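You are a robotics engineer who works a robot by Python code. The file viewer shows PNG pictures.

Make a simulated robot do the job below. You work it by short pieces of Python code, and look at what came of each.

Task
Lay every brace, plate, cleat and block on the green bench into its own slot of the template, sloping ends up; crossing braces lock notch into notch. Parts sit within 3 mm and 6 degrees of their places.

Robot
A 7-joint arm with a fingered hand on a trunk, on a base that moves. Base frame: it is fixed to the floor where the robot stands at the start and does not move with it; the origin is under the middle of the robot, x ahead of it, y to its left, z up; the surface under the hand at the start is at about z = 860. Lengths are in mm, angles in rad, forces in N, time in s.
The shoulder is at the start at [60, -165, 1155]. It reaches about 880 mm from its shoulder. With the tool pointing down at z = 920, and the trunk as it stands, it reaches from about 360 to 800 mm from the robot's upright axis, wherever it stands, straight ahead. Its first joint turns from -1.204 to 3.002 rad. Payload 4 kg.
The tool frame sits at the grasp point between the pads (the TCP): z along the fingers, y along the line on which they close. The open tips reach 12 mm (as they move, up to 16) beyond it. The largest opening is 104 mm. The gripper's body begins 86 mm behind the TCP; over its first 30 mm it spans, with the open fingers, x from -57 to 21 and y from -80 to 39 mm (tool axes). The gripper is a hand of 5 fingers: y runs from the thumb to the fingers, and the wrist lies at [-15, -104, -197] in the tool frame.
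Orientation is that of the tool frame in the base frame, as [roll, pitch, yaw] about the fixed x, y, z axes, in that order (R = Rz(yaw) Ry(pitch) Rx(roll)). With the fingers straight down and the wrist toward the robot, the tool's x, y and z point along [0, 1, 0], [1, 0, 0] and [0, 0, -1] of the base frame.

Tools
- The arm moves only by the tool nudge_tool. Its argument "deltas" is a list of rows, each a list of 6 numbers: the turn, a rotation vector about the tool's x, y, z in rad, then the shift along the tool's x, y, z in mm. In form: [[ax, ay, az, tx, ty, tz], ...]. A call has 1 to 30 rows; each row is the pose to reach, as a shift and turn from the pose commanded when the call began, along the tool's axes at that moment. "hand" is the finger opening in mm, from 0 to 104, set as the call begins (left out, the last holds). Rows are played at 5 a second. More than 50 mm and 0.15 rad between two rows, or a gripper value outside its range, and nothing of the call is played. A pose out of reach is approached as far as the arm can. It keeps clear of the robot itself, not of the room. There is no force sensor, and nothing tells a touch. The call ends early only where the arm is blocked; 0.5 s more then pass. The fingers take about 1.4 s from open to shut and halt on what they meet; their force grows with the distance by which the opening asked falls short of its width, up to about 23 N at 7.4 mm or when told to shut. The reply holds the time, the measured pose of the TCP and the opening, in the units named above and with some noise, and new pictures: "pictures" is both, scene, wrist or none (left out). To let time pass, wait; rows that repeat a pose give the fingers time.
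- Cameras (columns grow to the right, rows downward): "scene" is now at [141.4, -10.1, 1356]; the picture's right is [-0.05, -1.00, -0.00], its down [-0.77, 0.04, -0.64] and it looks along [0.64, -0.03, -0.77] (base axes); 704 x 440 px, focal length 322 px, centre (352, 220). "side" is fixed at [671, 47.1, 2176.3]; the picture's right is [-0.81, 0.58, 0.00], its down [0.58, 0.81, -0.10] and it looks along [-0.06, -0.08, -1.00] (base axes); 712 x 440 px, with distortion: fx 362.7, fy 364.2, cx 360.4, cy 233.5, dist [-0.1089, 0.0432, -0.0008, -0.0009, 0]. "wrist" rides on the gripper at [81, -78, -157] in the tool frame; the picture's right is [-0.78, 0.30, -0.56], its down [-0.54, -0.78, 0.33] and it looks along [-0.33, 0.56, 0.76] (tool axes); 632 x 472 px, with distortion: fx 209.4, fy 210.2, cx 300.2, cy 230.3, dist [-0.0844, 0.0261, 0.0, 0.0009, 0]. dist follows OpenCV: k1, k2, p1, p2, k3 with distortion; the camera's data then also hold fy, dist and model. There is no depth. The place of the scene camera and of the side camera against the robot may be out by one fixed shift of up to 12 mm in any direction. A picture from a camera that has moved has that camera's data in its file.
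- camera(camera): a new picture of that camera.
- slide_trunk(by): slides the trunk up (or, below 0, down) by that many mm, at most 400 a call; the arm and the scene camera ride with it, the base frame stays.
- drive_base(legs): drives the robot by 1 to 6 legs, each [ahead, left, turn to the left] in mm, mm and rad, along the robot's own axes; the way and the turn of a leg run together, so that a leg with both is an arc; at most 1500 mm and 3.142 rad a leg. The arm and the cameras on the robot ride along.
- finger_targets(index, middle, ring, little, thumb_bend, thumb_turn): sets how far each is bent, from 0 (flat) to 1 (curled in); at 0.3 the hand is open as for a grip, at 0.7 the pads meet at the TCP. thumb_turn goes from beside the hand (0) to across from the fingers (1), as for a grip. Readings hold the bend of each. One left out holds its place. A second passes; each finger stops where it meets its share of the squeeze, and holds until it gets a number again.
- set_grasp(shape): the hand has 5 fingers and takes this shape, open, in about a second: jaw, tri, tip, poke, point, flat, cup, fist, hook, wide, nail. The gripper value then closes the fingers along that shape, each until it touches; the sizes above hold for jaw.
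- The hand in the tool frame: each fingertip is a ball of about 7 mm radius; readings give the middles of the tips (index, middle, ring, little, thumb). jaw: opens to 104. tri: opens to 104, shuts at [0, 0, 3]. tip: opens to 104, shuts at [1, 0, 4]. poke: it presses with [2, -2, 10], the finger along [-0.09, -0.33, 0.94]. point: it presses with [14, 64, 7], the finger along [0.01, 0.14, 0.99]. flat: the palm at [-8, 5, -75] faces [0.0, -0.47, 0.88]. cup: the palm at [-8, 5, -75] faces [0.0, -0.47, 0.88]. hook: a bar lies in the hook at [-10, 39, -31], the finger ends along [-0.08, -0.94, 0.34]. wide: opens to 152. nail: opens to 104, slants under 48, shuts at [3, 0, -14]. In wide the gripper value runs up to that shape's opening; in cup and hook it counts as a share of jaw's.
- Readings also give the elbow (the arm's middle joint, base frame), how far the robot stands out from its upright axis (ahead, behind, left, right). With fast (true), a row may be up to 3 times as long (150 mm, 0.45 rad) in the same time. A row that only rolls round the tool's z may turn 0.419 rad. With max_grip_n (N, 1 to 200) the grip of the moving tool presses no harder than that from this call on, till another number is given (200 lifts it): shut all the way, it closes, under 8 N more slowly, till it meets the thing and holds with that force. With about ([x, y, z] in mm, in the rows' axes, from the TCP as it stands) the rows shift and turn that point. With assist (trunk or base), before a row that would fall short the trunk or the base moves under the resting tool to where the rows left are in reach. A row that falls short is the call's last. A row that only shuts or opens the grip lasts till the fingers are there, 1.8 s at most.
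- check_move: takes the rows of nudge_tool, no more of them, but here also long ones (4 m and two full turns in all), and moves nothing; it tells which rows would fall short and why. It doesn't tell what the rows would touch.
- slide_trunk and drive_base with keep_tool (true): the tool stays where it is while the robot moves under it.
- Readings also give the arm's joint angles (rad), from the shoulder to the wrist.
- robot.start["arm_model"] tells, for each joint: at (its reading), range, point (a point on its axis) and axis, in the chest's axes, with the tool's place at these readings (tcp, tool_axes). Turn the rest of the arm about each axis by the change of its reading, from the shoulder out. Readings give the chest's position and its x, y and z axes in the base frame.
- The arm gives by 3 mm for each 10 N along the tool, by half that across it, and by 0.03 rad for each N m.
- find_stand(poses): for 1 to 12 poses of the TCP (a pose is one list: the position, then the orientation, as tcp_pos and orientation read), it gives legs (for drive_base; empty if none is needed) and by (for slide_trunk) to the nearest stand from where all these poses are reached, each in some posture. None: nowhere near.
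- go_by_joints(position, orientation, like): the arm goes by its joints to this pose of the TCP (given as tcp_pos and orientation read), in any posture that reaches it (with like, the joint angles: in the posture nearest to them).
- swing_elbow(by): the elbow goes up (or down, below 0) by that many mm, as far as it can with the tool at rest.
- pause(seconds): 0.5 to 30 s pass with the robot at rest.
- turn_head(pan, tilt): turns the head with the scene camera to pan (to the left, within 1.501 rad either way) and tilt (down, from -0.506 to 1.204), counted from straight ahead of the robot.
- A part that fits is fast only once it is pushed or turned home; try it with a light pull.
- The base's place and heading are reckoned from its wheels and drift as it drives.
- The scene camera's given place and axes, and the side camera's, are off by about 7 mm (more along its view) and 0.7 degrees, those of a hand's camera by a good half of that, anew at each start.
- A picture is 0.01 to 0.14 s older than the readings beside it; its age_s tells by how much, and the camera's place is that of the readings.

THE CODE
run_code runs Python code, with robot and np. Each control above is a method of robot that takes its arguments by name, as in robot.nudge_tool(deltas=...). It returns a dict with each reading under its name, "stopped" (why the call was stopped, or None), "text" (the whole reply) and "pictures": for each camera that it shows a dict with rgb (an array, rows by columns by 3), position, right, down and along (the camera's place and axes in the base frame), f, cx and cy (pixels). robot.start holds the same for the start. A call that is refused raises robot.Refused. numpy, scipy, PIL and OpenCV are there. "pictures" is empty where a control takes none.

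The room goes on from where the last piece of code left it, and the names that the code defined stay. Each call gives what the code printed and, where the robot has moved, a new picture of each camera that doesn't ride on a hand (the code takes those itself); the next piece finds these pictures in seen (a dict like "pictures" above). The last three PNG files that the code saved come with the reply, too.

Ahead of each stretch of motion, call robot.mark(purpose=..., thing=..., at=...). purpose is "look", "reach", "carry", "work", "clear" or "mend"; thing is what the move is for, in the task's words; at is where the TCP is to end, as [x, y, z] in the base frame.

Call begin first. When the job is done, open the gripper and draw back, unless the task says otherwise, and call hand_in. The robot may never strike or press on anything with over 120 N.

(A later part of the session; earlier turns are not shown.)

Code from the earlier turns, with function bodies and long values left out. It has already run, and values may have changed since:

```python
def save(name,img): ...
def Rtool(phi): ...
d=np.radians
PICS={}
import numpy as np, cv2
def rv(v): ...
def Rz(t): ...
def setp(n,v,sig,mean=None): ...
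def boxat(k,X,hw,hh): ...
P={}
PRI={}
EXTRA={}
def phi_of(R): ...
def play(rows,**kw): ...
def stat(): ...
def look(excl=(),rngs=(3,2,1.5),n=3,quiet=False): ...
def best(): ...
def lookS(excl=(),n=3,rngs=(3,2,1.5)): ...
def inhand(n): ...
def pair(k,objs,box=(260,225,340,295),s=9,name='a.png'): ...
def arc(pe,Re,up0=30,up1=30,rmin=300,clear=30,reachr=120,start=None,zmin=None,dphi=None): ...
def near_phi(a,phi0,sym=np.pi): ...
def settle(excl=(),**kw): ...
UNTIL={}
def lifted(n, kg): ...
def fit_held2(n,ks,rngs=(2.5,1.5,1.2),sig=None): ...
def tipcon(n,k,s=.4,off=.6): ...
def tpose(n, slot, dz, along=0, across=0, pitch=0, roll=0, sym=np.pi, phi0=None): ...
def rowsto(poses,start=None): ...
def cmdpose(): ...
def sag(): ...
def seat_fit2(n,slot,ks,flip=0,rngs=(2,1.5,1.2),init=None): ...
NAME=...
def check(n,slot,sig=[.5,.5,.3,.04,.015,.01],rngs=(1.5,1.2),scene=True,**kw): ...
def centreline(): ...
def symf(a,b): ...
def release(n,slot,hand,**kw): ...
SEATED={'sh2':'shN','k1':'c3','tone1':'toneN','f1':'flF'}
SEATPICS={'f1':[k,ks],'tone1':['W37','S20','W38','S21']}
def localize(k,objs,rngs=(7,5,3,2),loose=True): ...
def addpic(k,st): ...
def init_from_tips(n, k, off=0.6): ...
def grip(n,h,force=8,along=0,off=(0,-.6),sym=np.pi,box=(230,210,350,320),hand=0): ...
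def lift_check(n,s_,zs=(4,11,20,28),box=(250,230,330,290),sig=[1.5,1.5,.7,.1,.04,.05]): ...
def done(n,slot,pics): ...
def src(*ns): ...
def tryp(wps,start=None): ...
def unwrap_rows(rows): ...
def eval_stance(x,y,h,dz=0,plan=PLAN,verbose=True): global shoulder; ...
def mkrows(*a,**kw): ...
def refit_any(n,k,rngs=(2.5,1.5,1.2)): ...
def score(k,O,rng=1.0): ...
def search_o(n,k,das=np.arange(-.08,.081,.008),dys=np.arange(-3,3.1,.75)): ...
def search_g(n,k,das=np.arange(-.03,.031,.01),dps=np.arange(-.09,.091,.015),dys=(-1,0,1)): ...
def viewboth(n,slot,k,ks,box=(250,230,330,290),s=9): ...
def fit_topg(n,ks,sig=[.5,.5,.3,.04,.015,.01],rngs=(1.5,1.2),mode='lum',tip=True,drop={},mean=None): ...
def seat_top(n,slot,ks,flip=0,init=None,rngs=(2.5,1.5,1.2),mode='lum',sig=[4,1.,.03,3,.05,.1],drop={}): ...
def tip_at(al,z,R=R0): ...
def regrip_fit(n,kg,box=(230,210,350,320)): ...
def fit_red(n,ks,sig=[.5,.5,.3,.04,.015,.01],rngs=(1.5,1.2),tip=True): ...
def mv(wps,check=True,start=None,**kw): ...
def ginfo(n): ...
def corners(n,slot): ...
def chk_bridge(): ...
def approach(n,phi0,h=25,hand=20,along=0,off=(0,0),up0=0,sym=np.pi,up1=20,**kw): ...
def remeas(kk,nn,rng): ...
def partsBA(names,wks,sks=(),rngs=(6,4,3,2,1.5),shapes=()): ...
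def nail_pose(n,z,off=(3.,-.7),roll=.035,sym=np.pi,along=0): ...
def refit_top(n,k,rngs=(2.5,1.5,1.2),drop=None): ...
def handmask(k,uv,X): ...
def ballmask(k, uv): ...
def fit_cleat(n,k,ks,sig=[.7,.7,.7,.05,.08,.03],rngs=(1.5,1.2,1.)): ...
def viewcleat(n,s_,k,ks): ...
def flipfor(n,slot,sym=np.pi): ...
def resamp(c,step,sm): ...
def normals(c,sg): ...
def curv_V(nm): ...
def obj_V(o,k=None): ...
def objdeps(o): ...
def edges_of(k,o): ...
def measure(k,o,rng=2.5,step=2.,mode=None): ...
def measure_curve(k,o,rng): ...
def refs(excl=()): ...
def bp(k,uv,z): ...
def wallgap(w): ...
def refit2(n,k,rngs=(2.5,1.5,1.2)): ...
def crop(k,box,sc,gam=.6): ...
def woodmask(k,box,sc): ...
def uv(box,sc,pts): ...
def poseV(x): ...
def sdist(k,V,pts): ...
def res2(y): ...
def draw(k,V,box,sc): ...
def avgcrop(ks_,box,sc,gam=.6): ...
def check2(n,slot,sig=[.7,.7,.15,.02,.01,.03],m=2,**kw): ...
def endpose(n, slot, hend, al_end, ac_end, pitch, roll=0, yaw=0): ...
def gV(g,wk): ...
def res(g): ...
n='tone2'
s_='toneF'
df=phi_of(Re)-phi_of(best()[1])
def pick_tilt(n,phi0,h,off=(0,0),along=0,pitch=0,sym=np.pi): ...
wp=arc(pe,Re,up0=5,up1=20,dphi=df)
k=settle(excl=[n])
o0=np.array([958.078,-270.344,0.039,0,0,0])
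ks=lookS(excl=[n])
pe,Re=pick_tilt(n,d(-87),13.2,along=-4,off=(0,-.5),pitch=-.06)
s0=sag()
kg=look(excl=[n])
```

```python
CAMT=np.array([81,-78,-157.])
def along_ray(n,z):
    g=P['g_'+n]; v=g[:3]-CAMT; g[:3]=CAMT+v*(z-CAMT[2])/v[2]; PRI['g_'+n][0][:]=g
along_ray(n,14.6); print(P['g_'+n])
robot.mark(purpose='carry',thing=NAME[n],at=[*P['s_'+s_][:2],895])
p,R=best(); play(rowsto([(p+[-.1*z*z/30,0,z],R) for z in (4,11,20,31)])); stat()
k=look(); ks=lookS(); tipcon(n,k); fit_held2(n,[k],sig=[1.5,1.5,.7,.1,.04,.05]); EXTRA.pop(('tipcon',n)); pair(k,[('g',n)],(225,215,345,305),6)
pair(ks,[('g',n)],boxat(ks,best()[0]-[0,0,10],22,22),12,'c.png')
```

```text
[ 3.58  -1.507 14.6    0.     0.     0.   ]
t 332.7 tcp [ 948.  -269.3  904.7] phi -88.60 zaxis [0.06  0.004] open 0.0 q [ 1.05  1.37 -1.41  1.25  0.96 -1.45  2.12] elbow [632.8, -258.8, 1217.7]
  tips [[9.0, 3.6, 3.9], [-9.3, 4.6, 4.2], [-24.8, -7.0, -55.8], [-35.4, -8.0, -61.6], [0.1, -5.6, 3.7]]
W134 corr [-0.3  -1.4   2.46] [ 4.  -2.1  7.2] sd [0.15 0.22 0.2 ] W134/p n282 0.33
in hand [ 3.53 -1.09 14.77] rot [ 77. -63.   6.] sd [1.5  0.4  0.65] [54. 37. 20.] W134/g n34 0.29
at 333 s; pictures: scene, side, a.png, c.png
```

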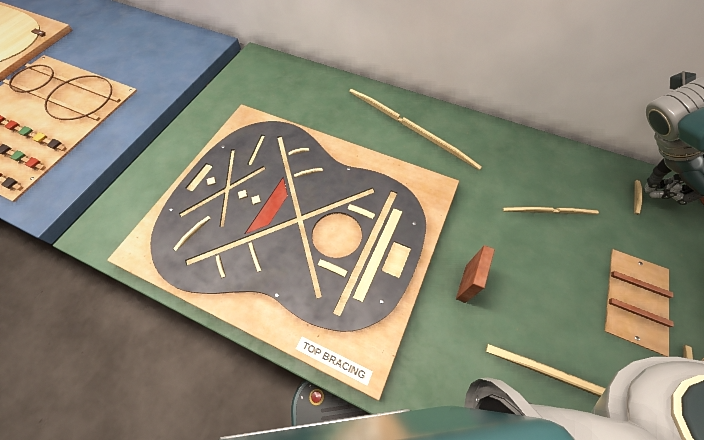

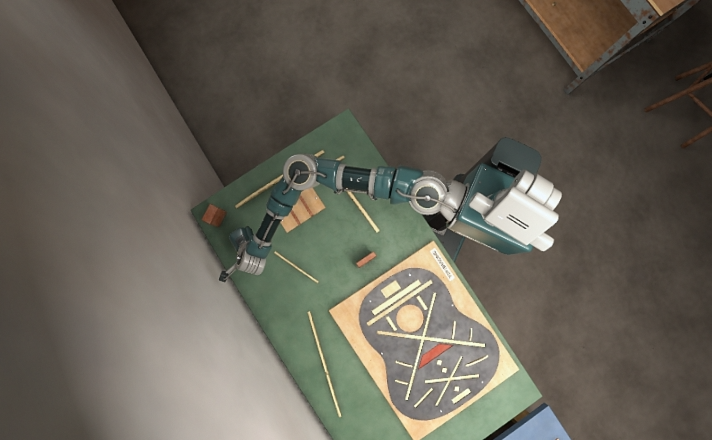

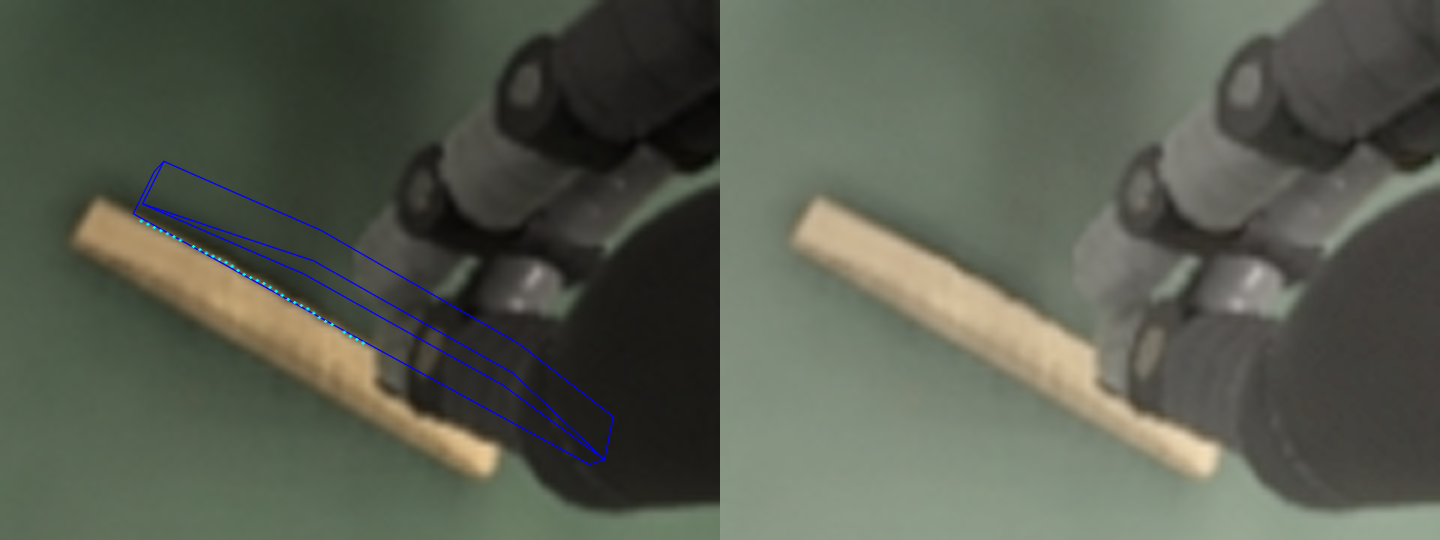

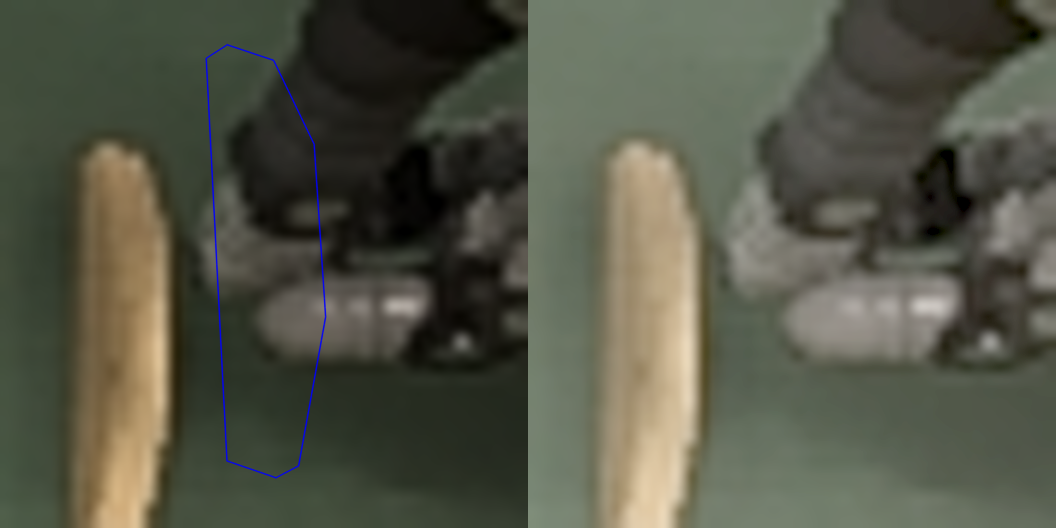

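```python
PRI['o_'+n][1][:3]=[2,3,.1]; search_o(n,k,dys=np.arange(-3,3.1,.5)); refit2(n,k,(2,1.5,1.2)); print(P['o_'+n])
pair(k,[('p',n)],(215,225,345,315),5,'b.png')
robot.mark(purpose='mend',thing=NAME[n],at=[954,-270,873])
pe,Re=pick_tilt(n,d(-87),13.0,along=-3,off=(0,-.5),pitch=-.04); print(pe-best()[0],wallgap([(pe,Re)]))
p,R=best()
play(rowsto([(p,R),(p+(pe-p)*[.5,.5,.08],Re),(p+(pe-p)*[1,1,.25],Re),(pe+[0,0,16],Re),(pe+[0,0,9],Re),(pe+[0,0,3.5],Re),(pe,Re)]),hand=17); stat(); print(sag())
k=settle(excl=[n]); refit2(n,k,(2,1.5,1.2)); print(best()[0]-pe, best()[0][2]-P['bz'])
pair(k,[('p',n)],(225,215,345,305),6)
```

```text
[[94.246 -0.016 -0.5  ]
 [90.956 -0.032  0.   ]
 [89.25  -0.024 -0.5  ]
 [89.013 -0.008 -0.5  ]]
refit tone2 [-2.076  0.203 -0.011] W134/p n115 0.21
[ 955.928 -270.983   -0.002    0.       0.       0.   ]
[  3.95   -0.796 -34.407] [23.]
t 335.0 tcp [ 952.2 -270.6  872. ] phi -90.96 zaxis [ 0.035 -0.005] open 15.1 q [ 1.    1.28 -1.41  1.12  0.97 -1.42  2.12] elbow [644.7, -242.4, 1201.5]
  tips [[9.6, 15.2, 4.4], [-8.9, 16.4, 4.4], [-24.8, -7.0, -55.8], [-35.4, -8.0, -61.6], [0.4, -17.3, 2.6]]
[-0.339 -0.294  1.508]
W135 corr [ 0.56 -1.37  2.34] [3.7 2.1 6. ] sd [0.15 0.21 0.18] W135/p n220 0.24
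refit tone2 [ 0.42   0.107 -0.002] W135/p n105 0.19
[1.264 0.006 1.58 ] [14.58]
at 336 s; pictures: scene, side, b.png, a.png
```

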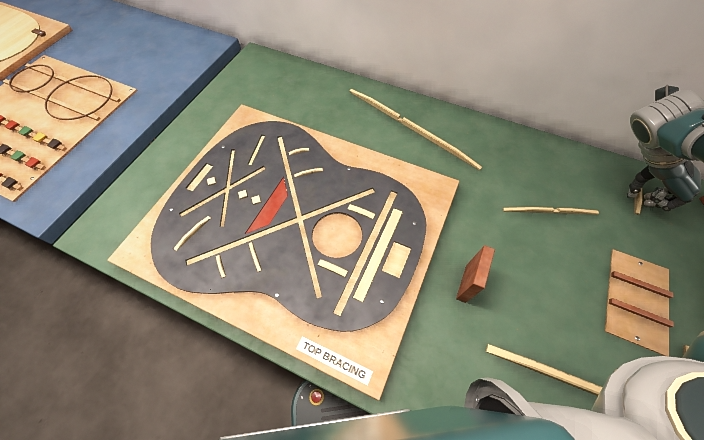

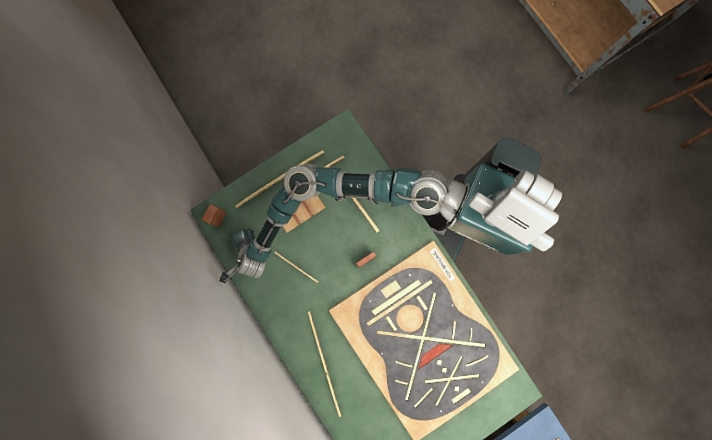

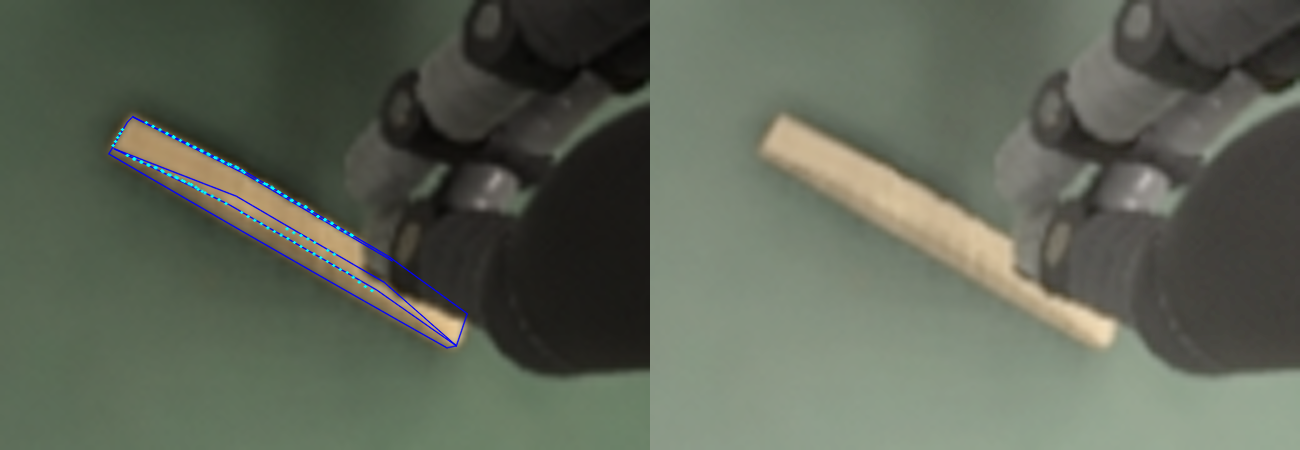

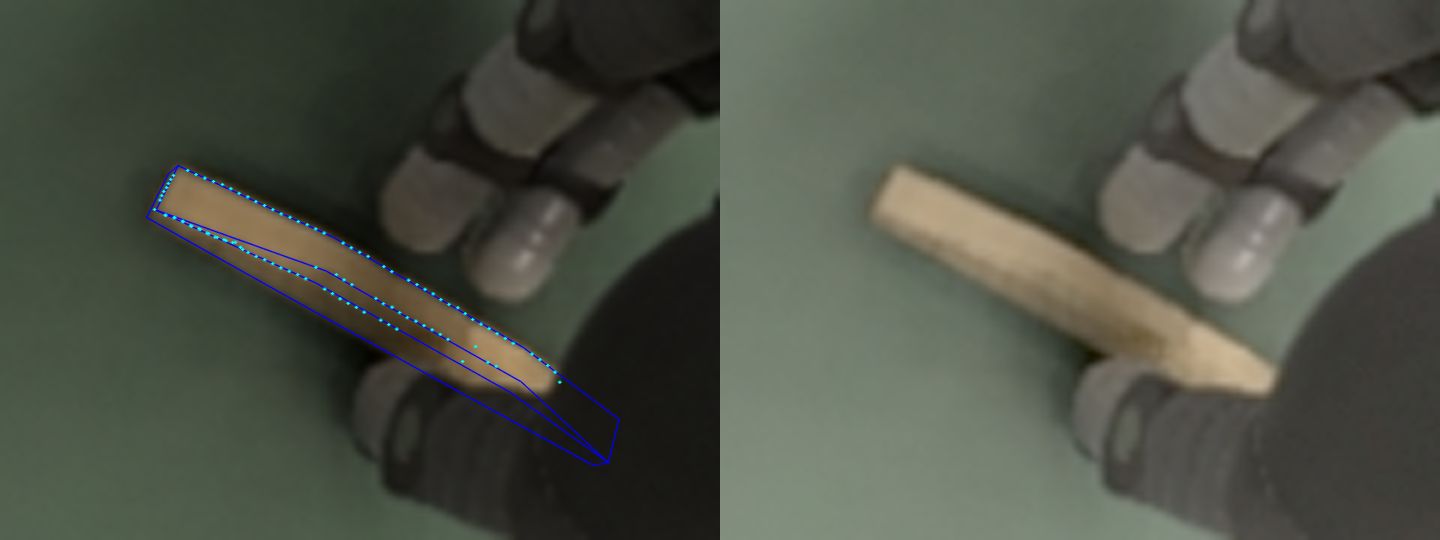

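```python
p,R=best(); play(rowsto([(p+[0,0,-1.2],R)])); s0=sag()
play([[0,0,0,0,0,0]],hand=0,max_grip_n=8); stat(); print('sag',s0.round(1),sag().round(1))
kg=look(excl=[n]); regrip_fit(n,kg,(225,215,345,305))
if P['g_'+n][2]<15.3:
    robot.mark(purpose='carry',thing=NAME[n],at=[*P['s_'+s_][:2],895])
    p,R=best(); play(rowsto([(p+[-.1*z*z/30,0,z],R) for z in (4,11,20,31)])); stat()
    k=look(); ks=lookS(); tipcon(n,k); fit_held2(n,[k],sig=[1.5,1.5,.7,.1,.04,.05]); EXTRA.pop(('tipcon',n)); pair(k,[('g',n)],(225,215,345,305),6)
    pair(ks,[('g',n)],boxat(ks,best()[0]-[0,0,10],26,26),12,'c.png')
```

```text
t 336.7 tcp [ 953.  -269.   872.2] phi -90.95 zaxis [0.037 0.001] open 1.1 q [ 1.    1.28 -1.41  1.11  0.98 -1.41  2.12] elbow [645.7, -243.0, 1198.1]
  tips [[8.9, 7.2, 4.7], [-7.9, 8.7, 3.9], [-24.8, -7.0, -55.8], [-35.4, -8.0, -61.6], [0.2, -13.7, 3.6]]
sag [ 0.4 -0.2  1.9] [0.2 1.7 3.3]
W136 corr [ 1.38 -2.09  1.61] [2.7 1.5 5.1] sd [0.15 0.21 0.18] W136/p n221 0.22
refit tone2 [ 0.404 -1.045  0.018] W136/p n37 0.63
in hand [ 1.781 -1.328 15.229] [-3.141 -0.036 -0.107]
t 338.0 tcp [ 950.4 -270.2  900.4] phi -90.97 zaxis [ 0.034 -0.006] open 0.7 q [ 1.04  1.33 -1.39  1.19  0.96 -1.48  2.11] elbow [640.5, -252.1, 1211.0]
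  tips [[8.5, 8.1, 4.1], [-9.8, 7.6, 4.3], [-25.0, -8.0, -62.9], [-35.4, -6.8, -68.9], [0.9, -10.4, 2.9]]
W137 corr [ 0.08 -1.36  2.93] [ 2.9 -1.2  4.7] sd [0.15 0.23 0.19] W137/p n270 0.31
in hand [ 1.3  -0.83 14.86] rot [ 29. -36. -46.] sd [0.45 0.41 0.54] [30. 32. 15.] W137/g n77 0.18
at 338 s; pictures: scene, side, b.png, a.png, c.png
```

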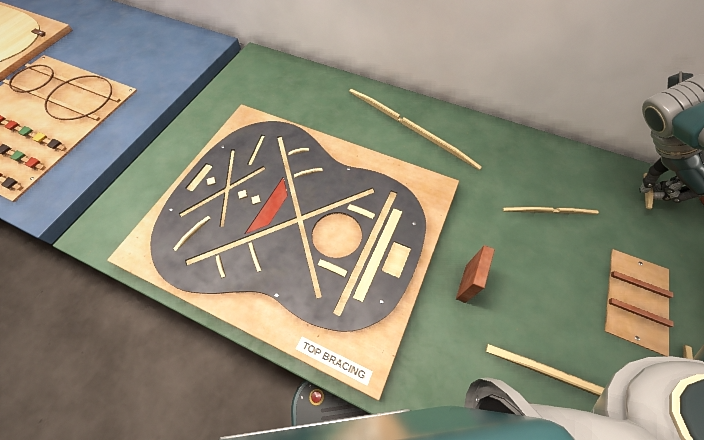

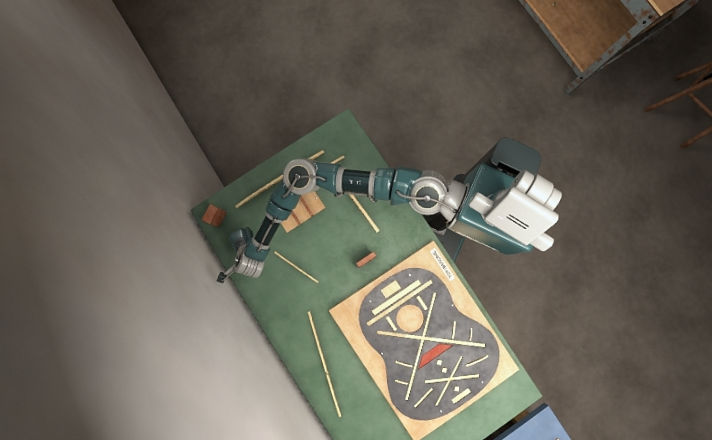

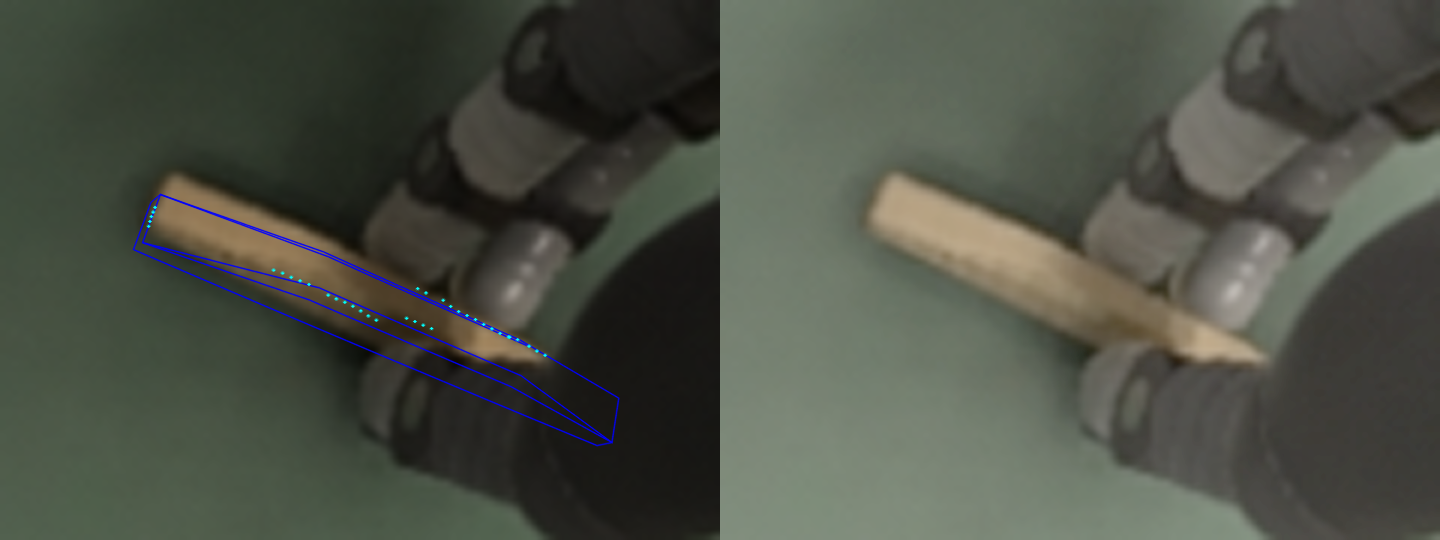

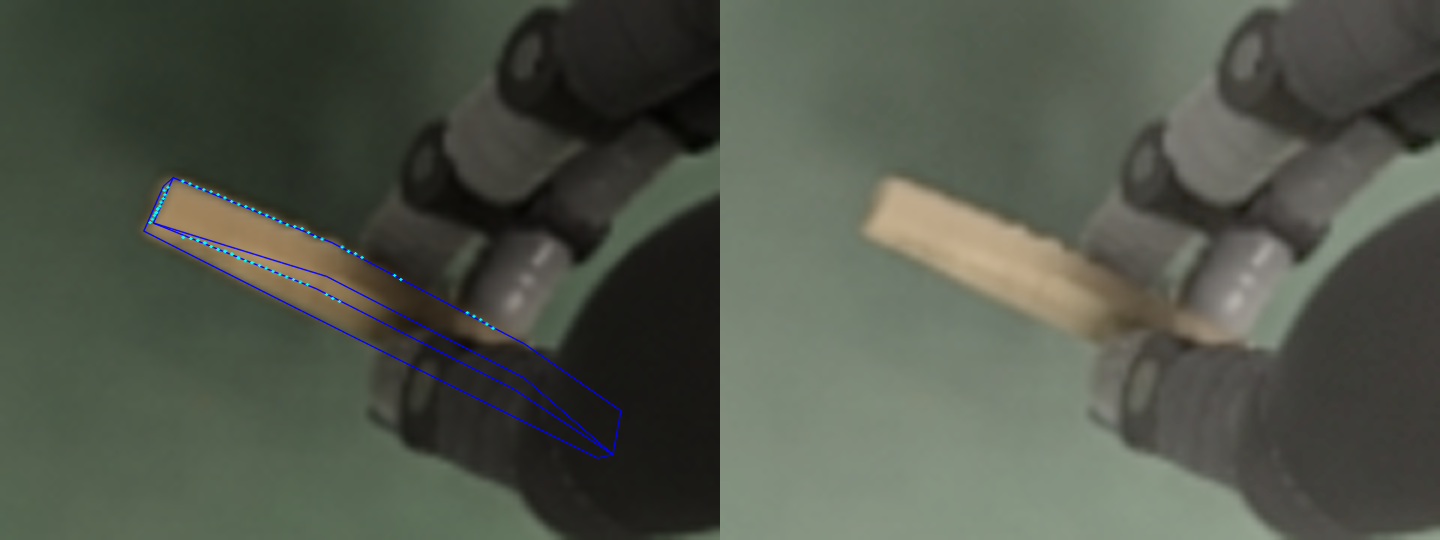

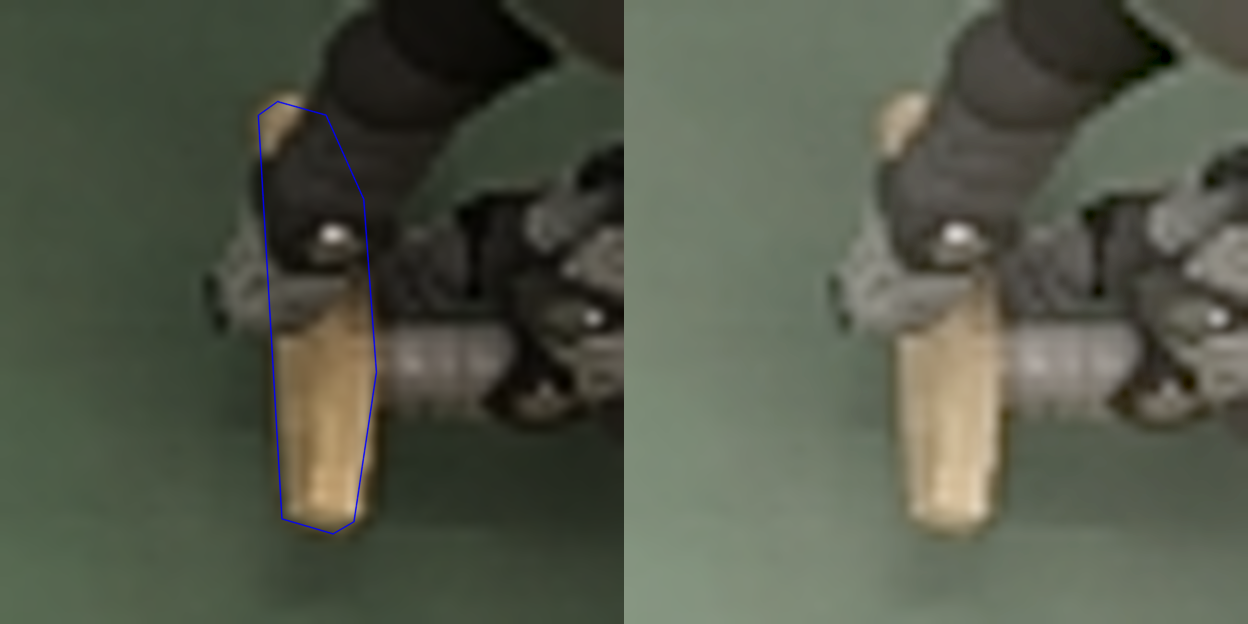

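```python
tipcon(n,k); fit_held2(n,[k,ks],sig=[1.5,1.5,1.,.1,.06,.05]); EXTRA.pop(('tipcon',n))
PIT=.09; ROL=.02
pe,Re=tpose(n,s_,4+8+44*PIT,0,0,PIT,ROL,phi0=d(100)); df=(phi_of(Re)-phi_of(best()[1]))%(2*np.pi); print(pe,np.degrees(df))
wp=arc(pe,Re,up0=0,up1=15,dphi=df); print(wallgap(wp))
p,R=best(); wp[0]=(wp[0][0]+[-8,0,0],wp[0][1]); wp[1]=(wp[1][0]+[-10,0,0],wp[1][1]); wp[2]=(wp[2][0]+[-8,0,0],wp[2][1]);wp[3]=(wp[3][0]+[-4,0,0],wp[3][1]); print(wallgap(wp))
mv(wp); stat()
k,ks,e=check(n,s_,sig=[1.5,1.5,.7,.06,.04,.05],rngs=(2.5,1.5,1.2),box=(235,215,335,295),s=7)
```

```text
in hand [ 1.06 -0.85 14.58] rot [ 22. -62. -36.] sd [0.37 0.38 0.51] [26. 24. 12.] W137/g n73 0.13; S94/g n34 0.29
[745.88  537.716 910.167] 188.27825797799522
[ 24.  26.   6.  -1.   7.  22.  37.  67. 111. 167. 233. 280. 280.]
[ 32.  36.  14.   3.   7.  22.  37.  67. 111. 167. 233. 280. 280.]
30 rows
t 344.4 tcp [745.8 539.6 902.6] phi 97.51 zaxis [0.028 0.007] open 0.0 q [ 1.23  0.12 -1.45  0.98  1.47 -0.83 -0.43] elbow [688.8, 127.7, 1146.8]
  tips [[8.8, 6.7, 4.2], [-9.8, 7.6, 4.3], [-24.8, -4.6, -65.2], [-36.2, -6.4, -70.7], [0.9, -10.4, 2.9]]
W138 corr [-0.78 -2.52 -0.08] [0.1 0.2 1. ] sd [0.04 0.05 0.07] W138/s n836 0.15
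in hand [ 2.08 -1.   14.16] rot [ 10. -54. -62.] sd [0.41 0.33 0.52] [19. 30. 13.] W138/g n114 0.16; S95/g n48 0.42
ERR along 0.84 across -1.34 (ends +-2.40/--0.28) h 8.49 (ends 5.04/11.94) yaw -23.9 pitch 78 roll 9
at 345 s; pictures: scene, side, a.png, c.png
```

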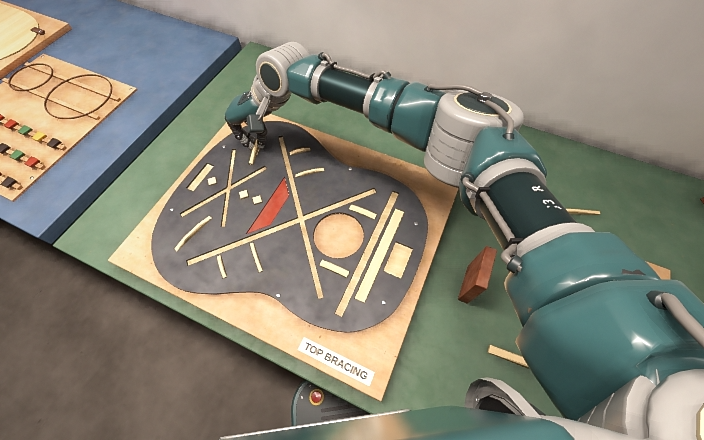

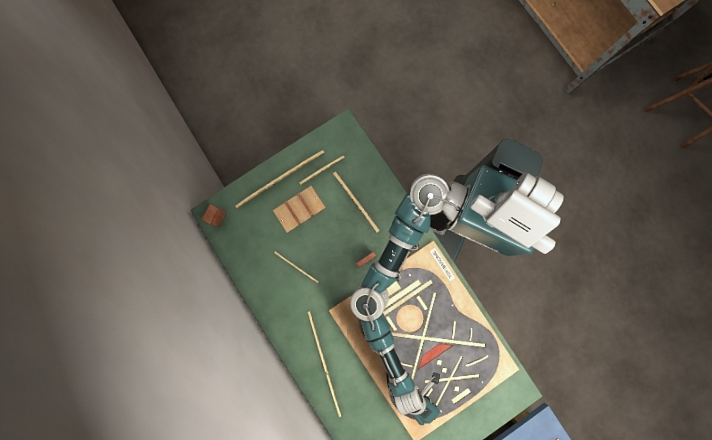

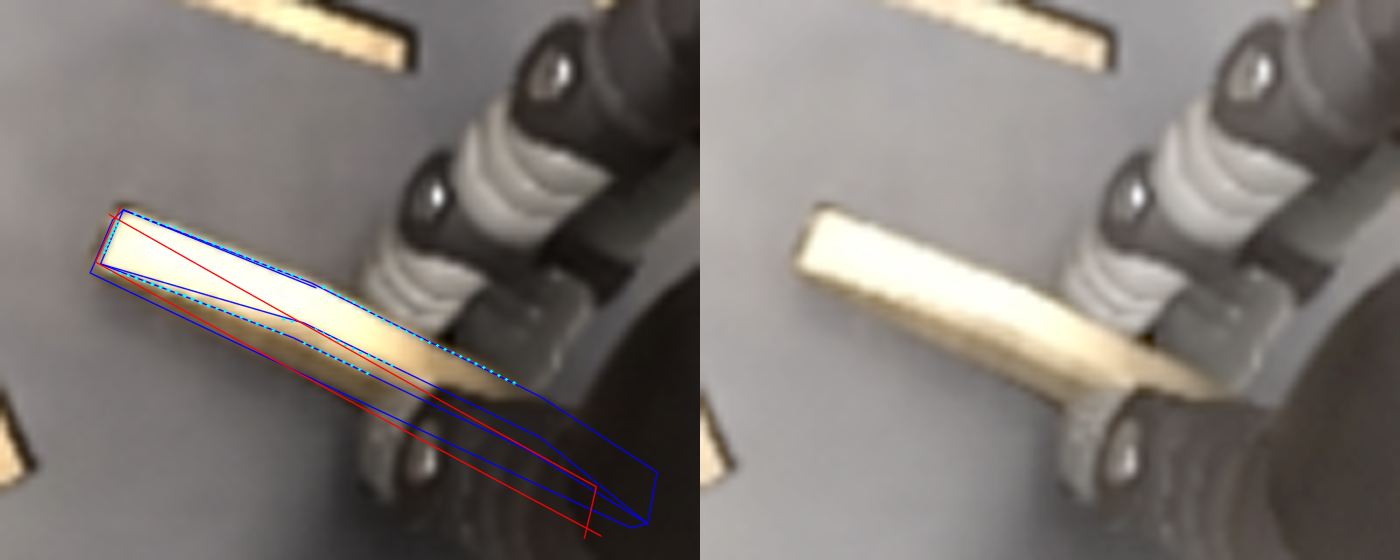

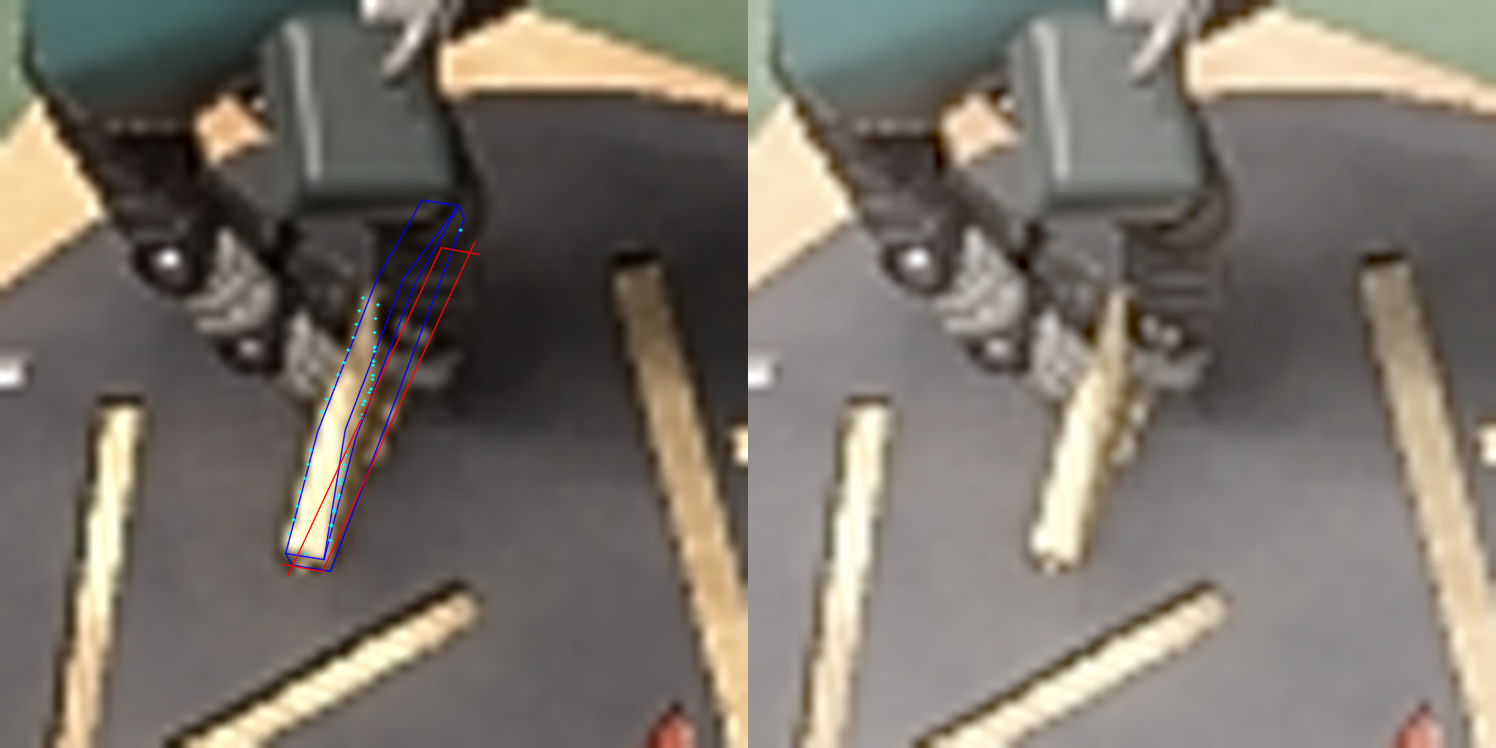

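```python
g1=P['g_'+n].copy(); kprev=k
def sight(n,slot):
    # slopes (along, across per mm of descent) of the hand camera's ray to the low end
    p,R=best(); Rg,tg=inhand(n); L=P['s_'+slot][3]/2; e_=tg+L*max([Rg[:,0],-Rg[:,0]],key=lambda a:a[0]); v=R@(e_-CAMT)
    Ro=Rz(P['s_'+slot][2]); ex=max([Ro[:,0],-Ro[:,0]],key=lambda a:a@R[:,0]); ey=np.cross([0,0,-1],ex); return np.array([v@ex,v@ey])/-v[2]
sl=sight(n,s_); print(sl)
def onray(h,al0=-.4): return endpose(n,s_,h,al0+sl[0]*(4-h),sl[1]*(4-h),PIT,ROL)
play(rowsto([onray(6.2),onray(5.6)])); stat()
k,ks,e=check2(n,s_,box=(235,215,335,295),s=7); print(P['g_'+n]-g1)
```

```text
[-0.243  0.425]
t 345.8 tcp [747.8 540.5 903.7] phi 96.04 zaxis [ 0.038 -0.008] open 0.0 q [ 1.24  0.12 -1.47  1.    1.44 -0.83 -0.37] elbow [690.7, 129.6, 1148.2]
  tips [[8.8, 6.7, 4.2], [-9.8, 7.6, 4.3], [-24.8, -4.6, -65.2], [-36.2, -6.4, -70.7], [0.9, -10.4, 2.9]]
W139 corr [-1.27 -3.86 -1.  ] [-0.5  0.3  2.3] sd [0.04 0.05 0.06] W139/s n925 0.14
W140 corr [-1.26 -3.86 -1.  ] [-0.4  0.4  2.3] sd [0.04 0.05 0.06] W140/s n916 0.15
in hand [ 2.13 -1.2  14.18] rot [ 25. -51. -50.] sd [0.16 0.15 0.15] [11. 10.  5.] W139/g n114 0.14; W140/g n112 0.16
ERR along -0.09 across -1.11 (ends +-0.56/--1.66) h 9.71 (ends 5.91/13.50) yaw 12.4 pitch 86 roll 38
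sag [-0.1  0.7 -0.1]
[ 0.052 -0.197  0.012  0.015  0.002  0.013]
at 346 s; pictures: scene, side, a.png, c.png
```

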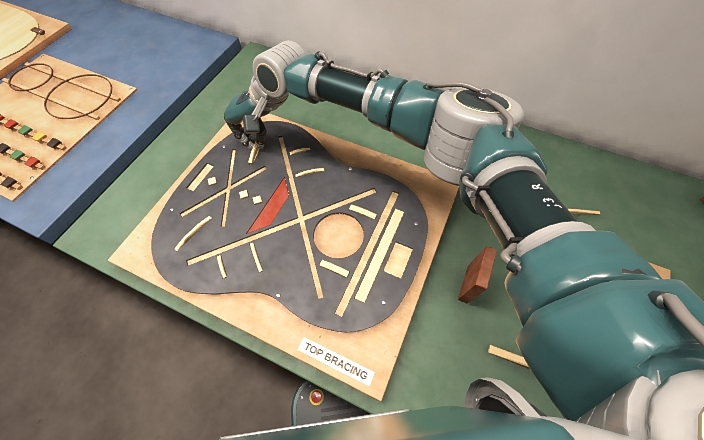

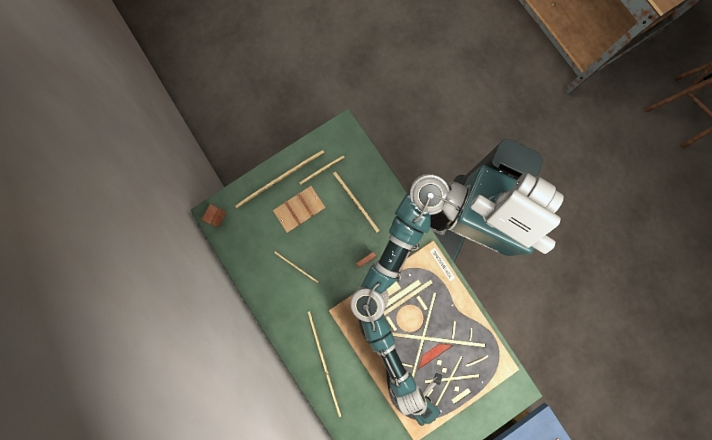

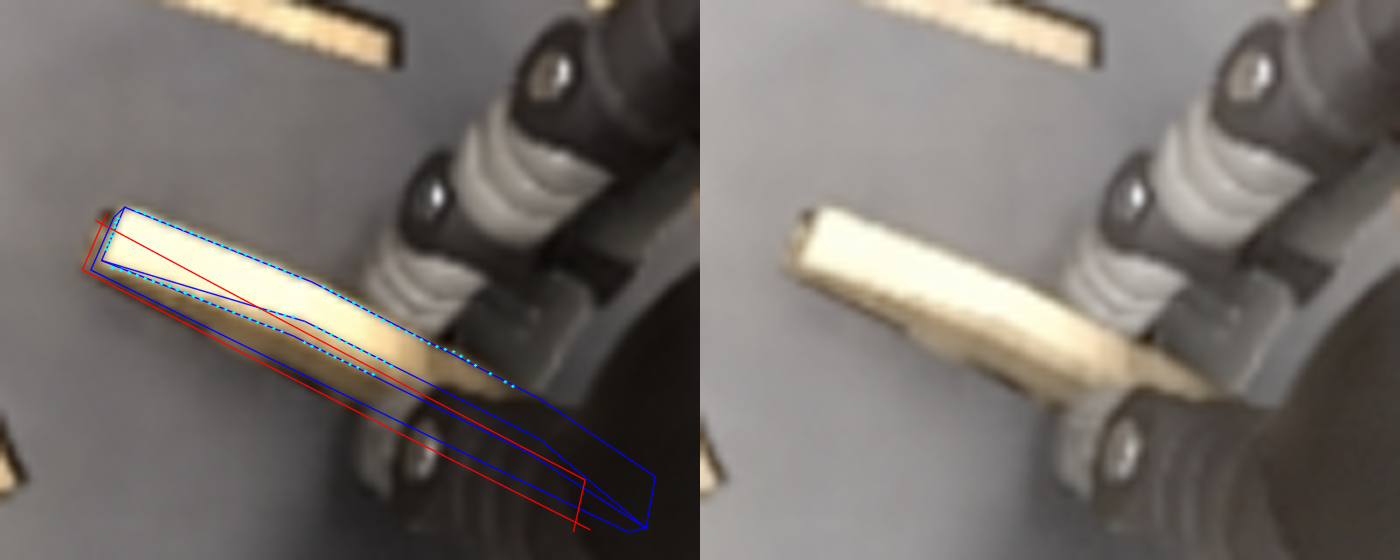

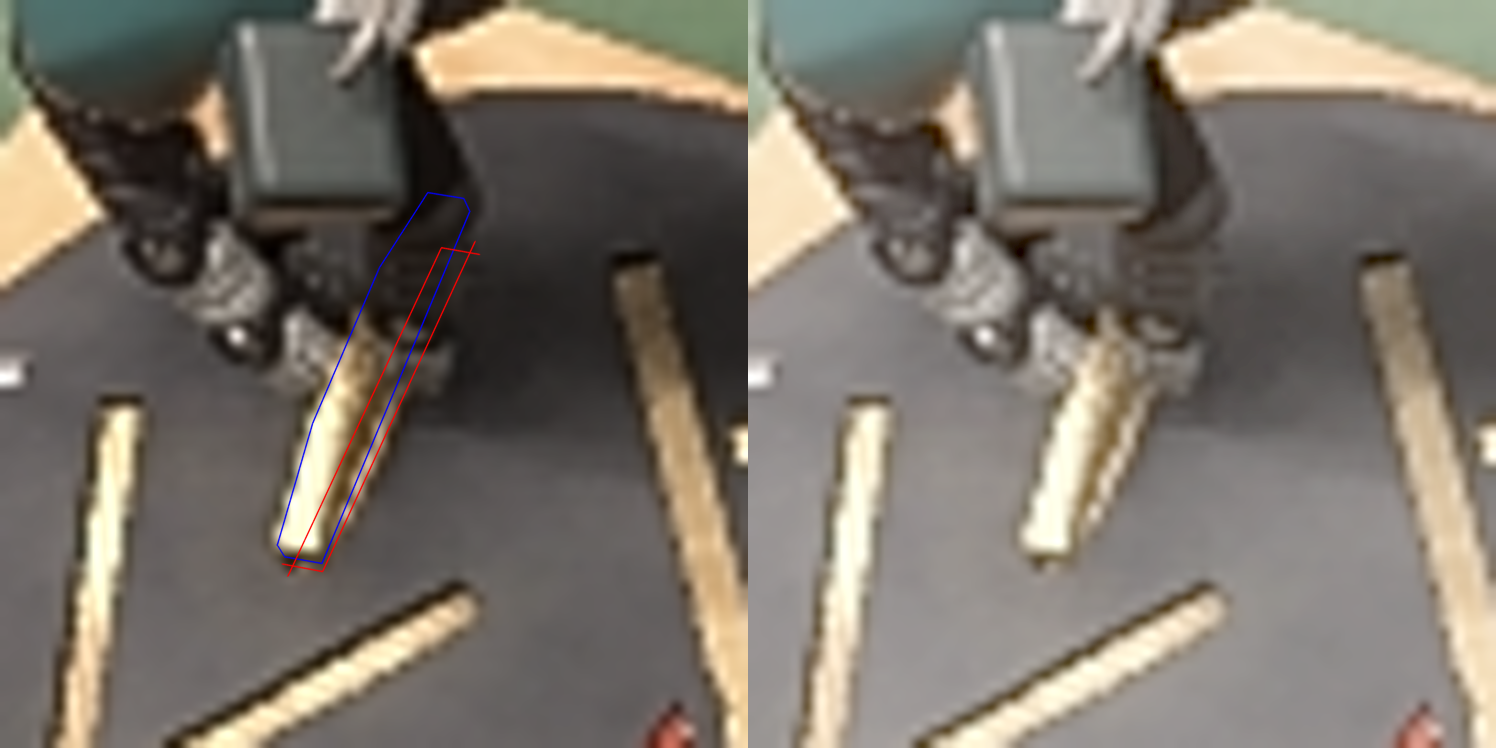

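```python
g1=P['g_'+n].copy()
play(rowsto([onray(4.6),onray(3.2),endpose(n,s_,2.0,-.5,.3,PIT,ROL)])); stat()
k,ks,e=check2(n,s_,box=(235,215,335,295),s=7); print(P['g_'+n]-g1)
```

```text
t 347.1 tcp [748.1 541.  901.5] phi 96.83 zaxis [0.042 0.013] open 0.0 q [ 1.24  0.12 -1.48  0.99  1.46 -0.8  -0.4 ] elbow [689.2, 129.7, 1146.2]
  tips [[8.8, 6.7, 4.2], [-9.8, 7.6, 4.3], [-24.8, -4.6, -65.2], [-36.2, -6.4, -70.7], [0.9, -10.4, 2.9]]
W141 corr [-2.05 -2.77 -2.64] [1.2 1.1 0.4] sd [0.04 0.05 0.06] W141/s n925 0.13
W142 corr [-2.07 -2.82 -2.61] [1.5 1.2 0.3] sd [0.04 0.05 0.06] W142/s n843 0.13
in hand [ 2.07 -1.19 14.17] rot [ 23. -48. -58.] sd [0.16 0.15 0.15] [11. 10.  5.] W141/g n111 0.12; W142/g n112 0.18
ERR along -0.71 across 0.35 (ends +-0.01/-0.70) h 6.29 (ends 2.23/10.35) yaw -8.0 pitch 92 roll 19
sag [0.3 0.  1.2]
[-0.063  0.009 -0.005 -0.001  0.003 -0.008]
at 348 s; pictures: scene, side, a.png, c.png
```

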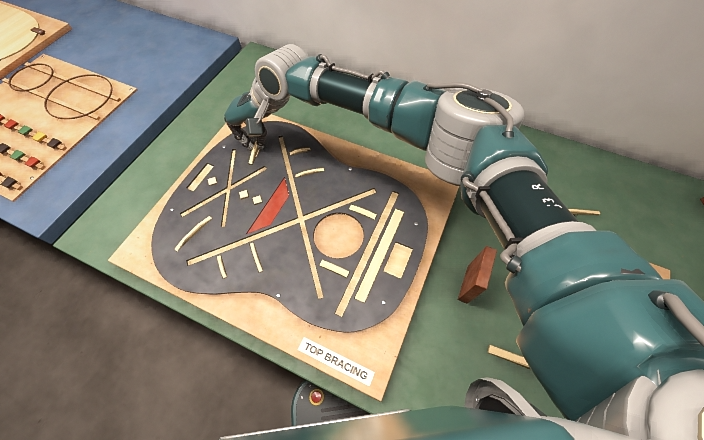

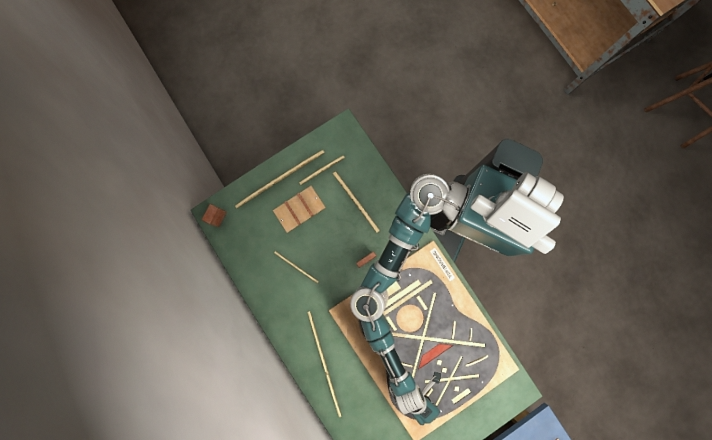

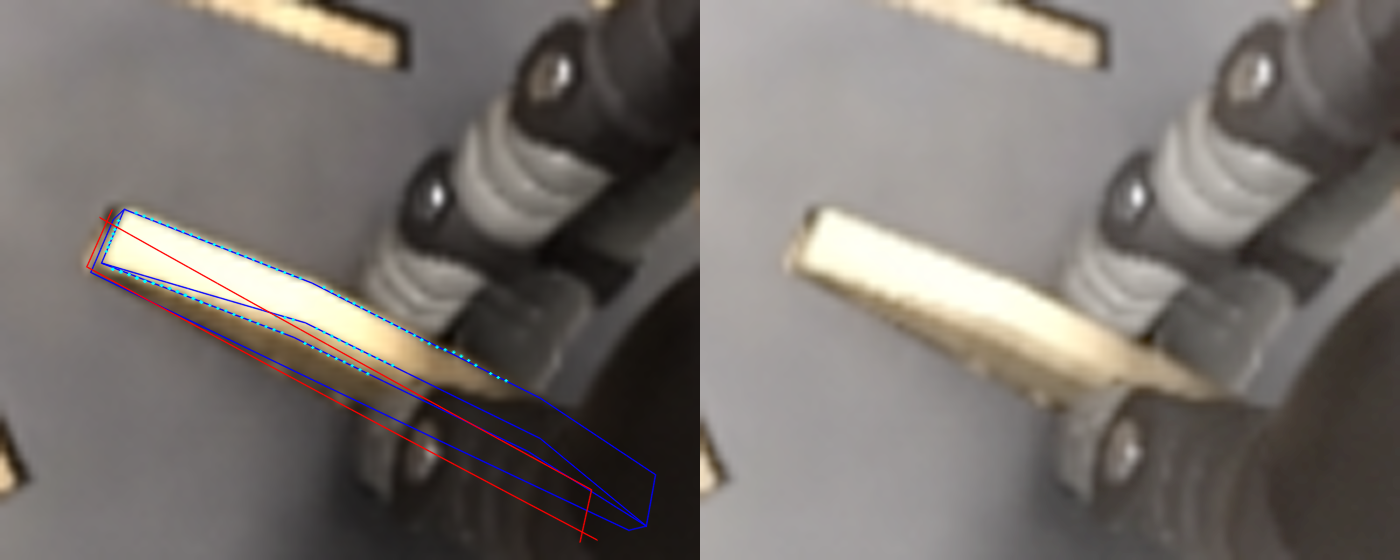

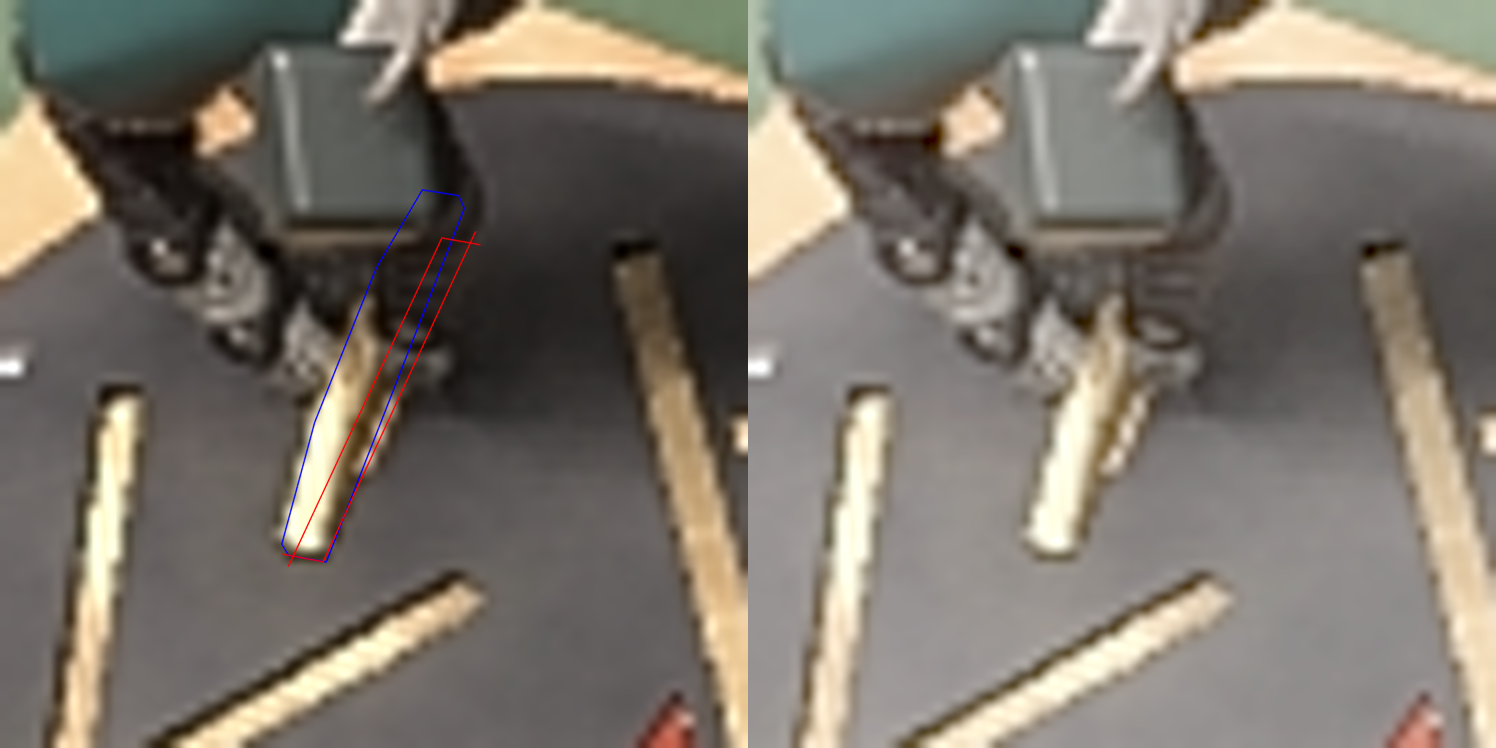

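```python
g1=P['g_'+n].copy()
play(rowsto([endpose(n,s_,1.7,0.0,0.05,.085,ROL),endpose(n,s_,1.3,0.1,0.05,.075,ROL)])); stat()
k,ks,e=check2(n,s_,box=(235,215,335,295),s=7); print(P['g_'+n]-g1)
if -.45<e['along']<.6 and abs(e['across'])<.7:
    k,ks=release(n,s_,11,box=(235,215,335,295),s=7)
```

```text
t 348.4 tcp [746.  542.5 899.5] phi 96.36 zaxis [0.025 0.006] open 0.0 q [ 1.24  0.12 -1.48  0.98  1.48 -0.81 -0.4 ] elbow [689.1, 129.7, 1147.7]
  tips [[8.8, 6.7, 4.2], [-9.8, 7.6, 4.3], [-24.8, -4.6, -65.2], [-36.2, -6.4, -70.7], [0.9, -10.4, 2.9]]
W143 corr [-2.49 -3.03 -0.93] [1.1 1.5 2.1] sd [0.04 0.04 0.06] W143/s n931 0.13
W144 corr [-2.5  -3.05 -0.91] [1.3 1.5 2.1] sd [0.04 0.05 0.06] W144/s n883 0.14
in hand [ 1.93 -1.29 14.18] rot [ 28. -46. -64.] sd [0.16 0.15 0.15] [11.  9.  5.] W143/g n112 0.15; W144/g n113 0.20
ERR along 0.02 across 0.01 (ends +-0.27/-0.29) h 4.83 (ends 1.71/7.96) yaw -6.3 pitch 71 roll 27
sag [-1.4  1.9  1.1]
[-0.132 -0.1    0.007  0.005  0.001 -0.006]
t 351.0 tcp [747.5 539.8 899.3] phi 96.36 zaxis [0.025 0.008] open 10.1 q [ 1.23  0.12 -1.48  0.98  1.48 -0.81 -0.4 ] elbow [689.6, 128.7, 1146.8]
  tips [[9.0, 12.3, 4.6], [-7.5, 12.8, 4.0], [-24.8, -4.6, -65.2], [-36.2, -6.4, -70.7], [-0.4, -15.4, 3.4]]
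W145 corr [-2.61 -3.02 -0.91] [1.3 1.5 2.1] sd [0.04 0.05 0.06] W145/s n927 0.14
SEAT tone2 along 0.02 across 0.03 dz -0.11 (ends 0.82 -1.05) yaw 7 roll -10 sd dz 1.25 end 1.43 W145/p n133 0.14; S99/p n47 0.39
at 352 s; pictures: scene, side, a.png, c.png
```

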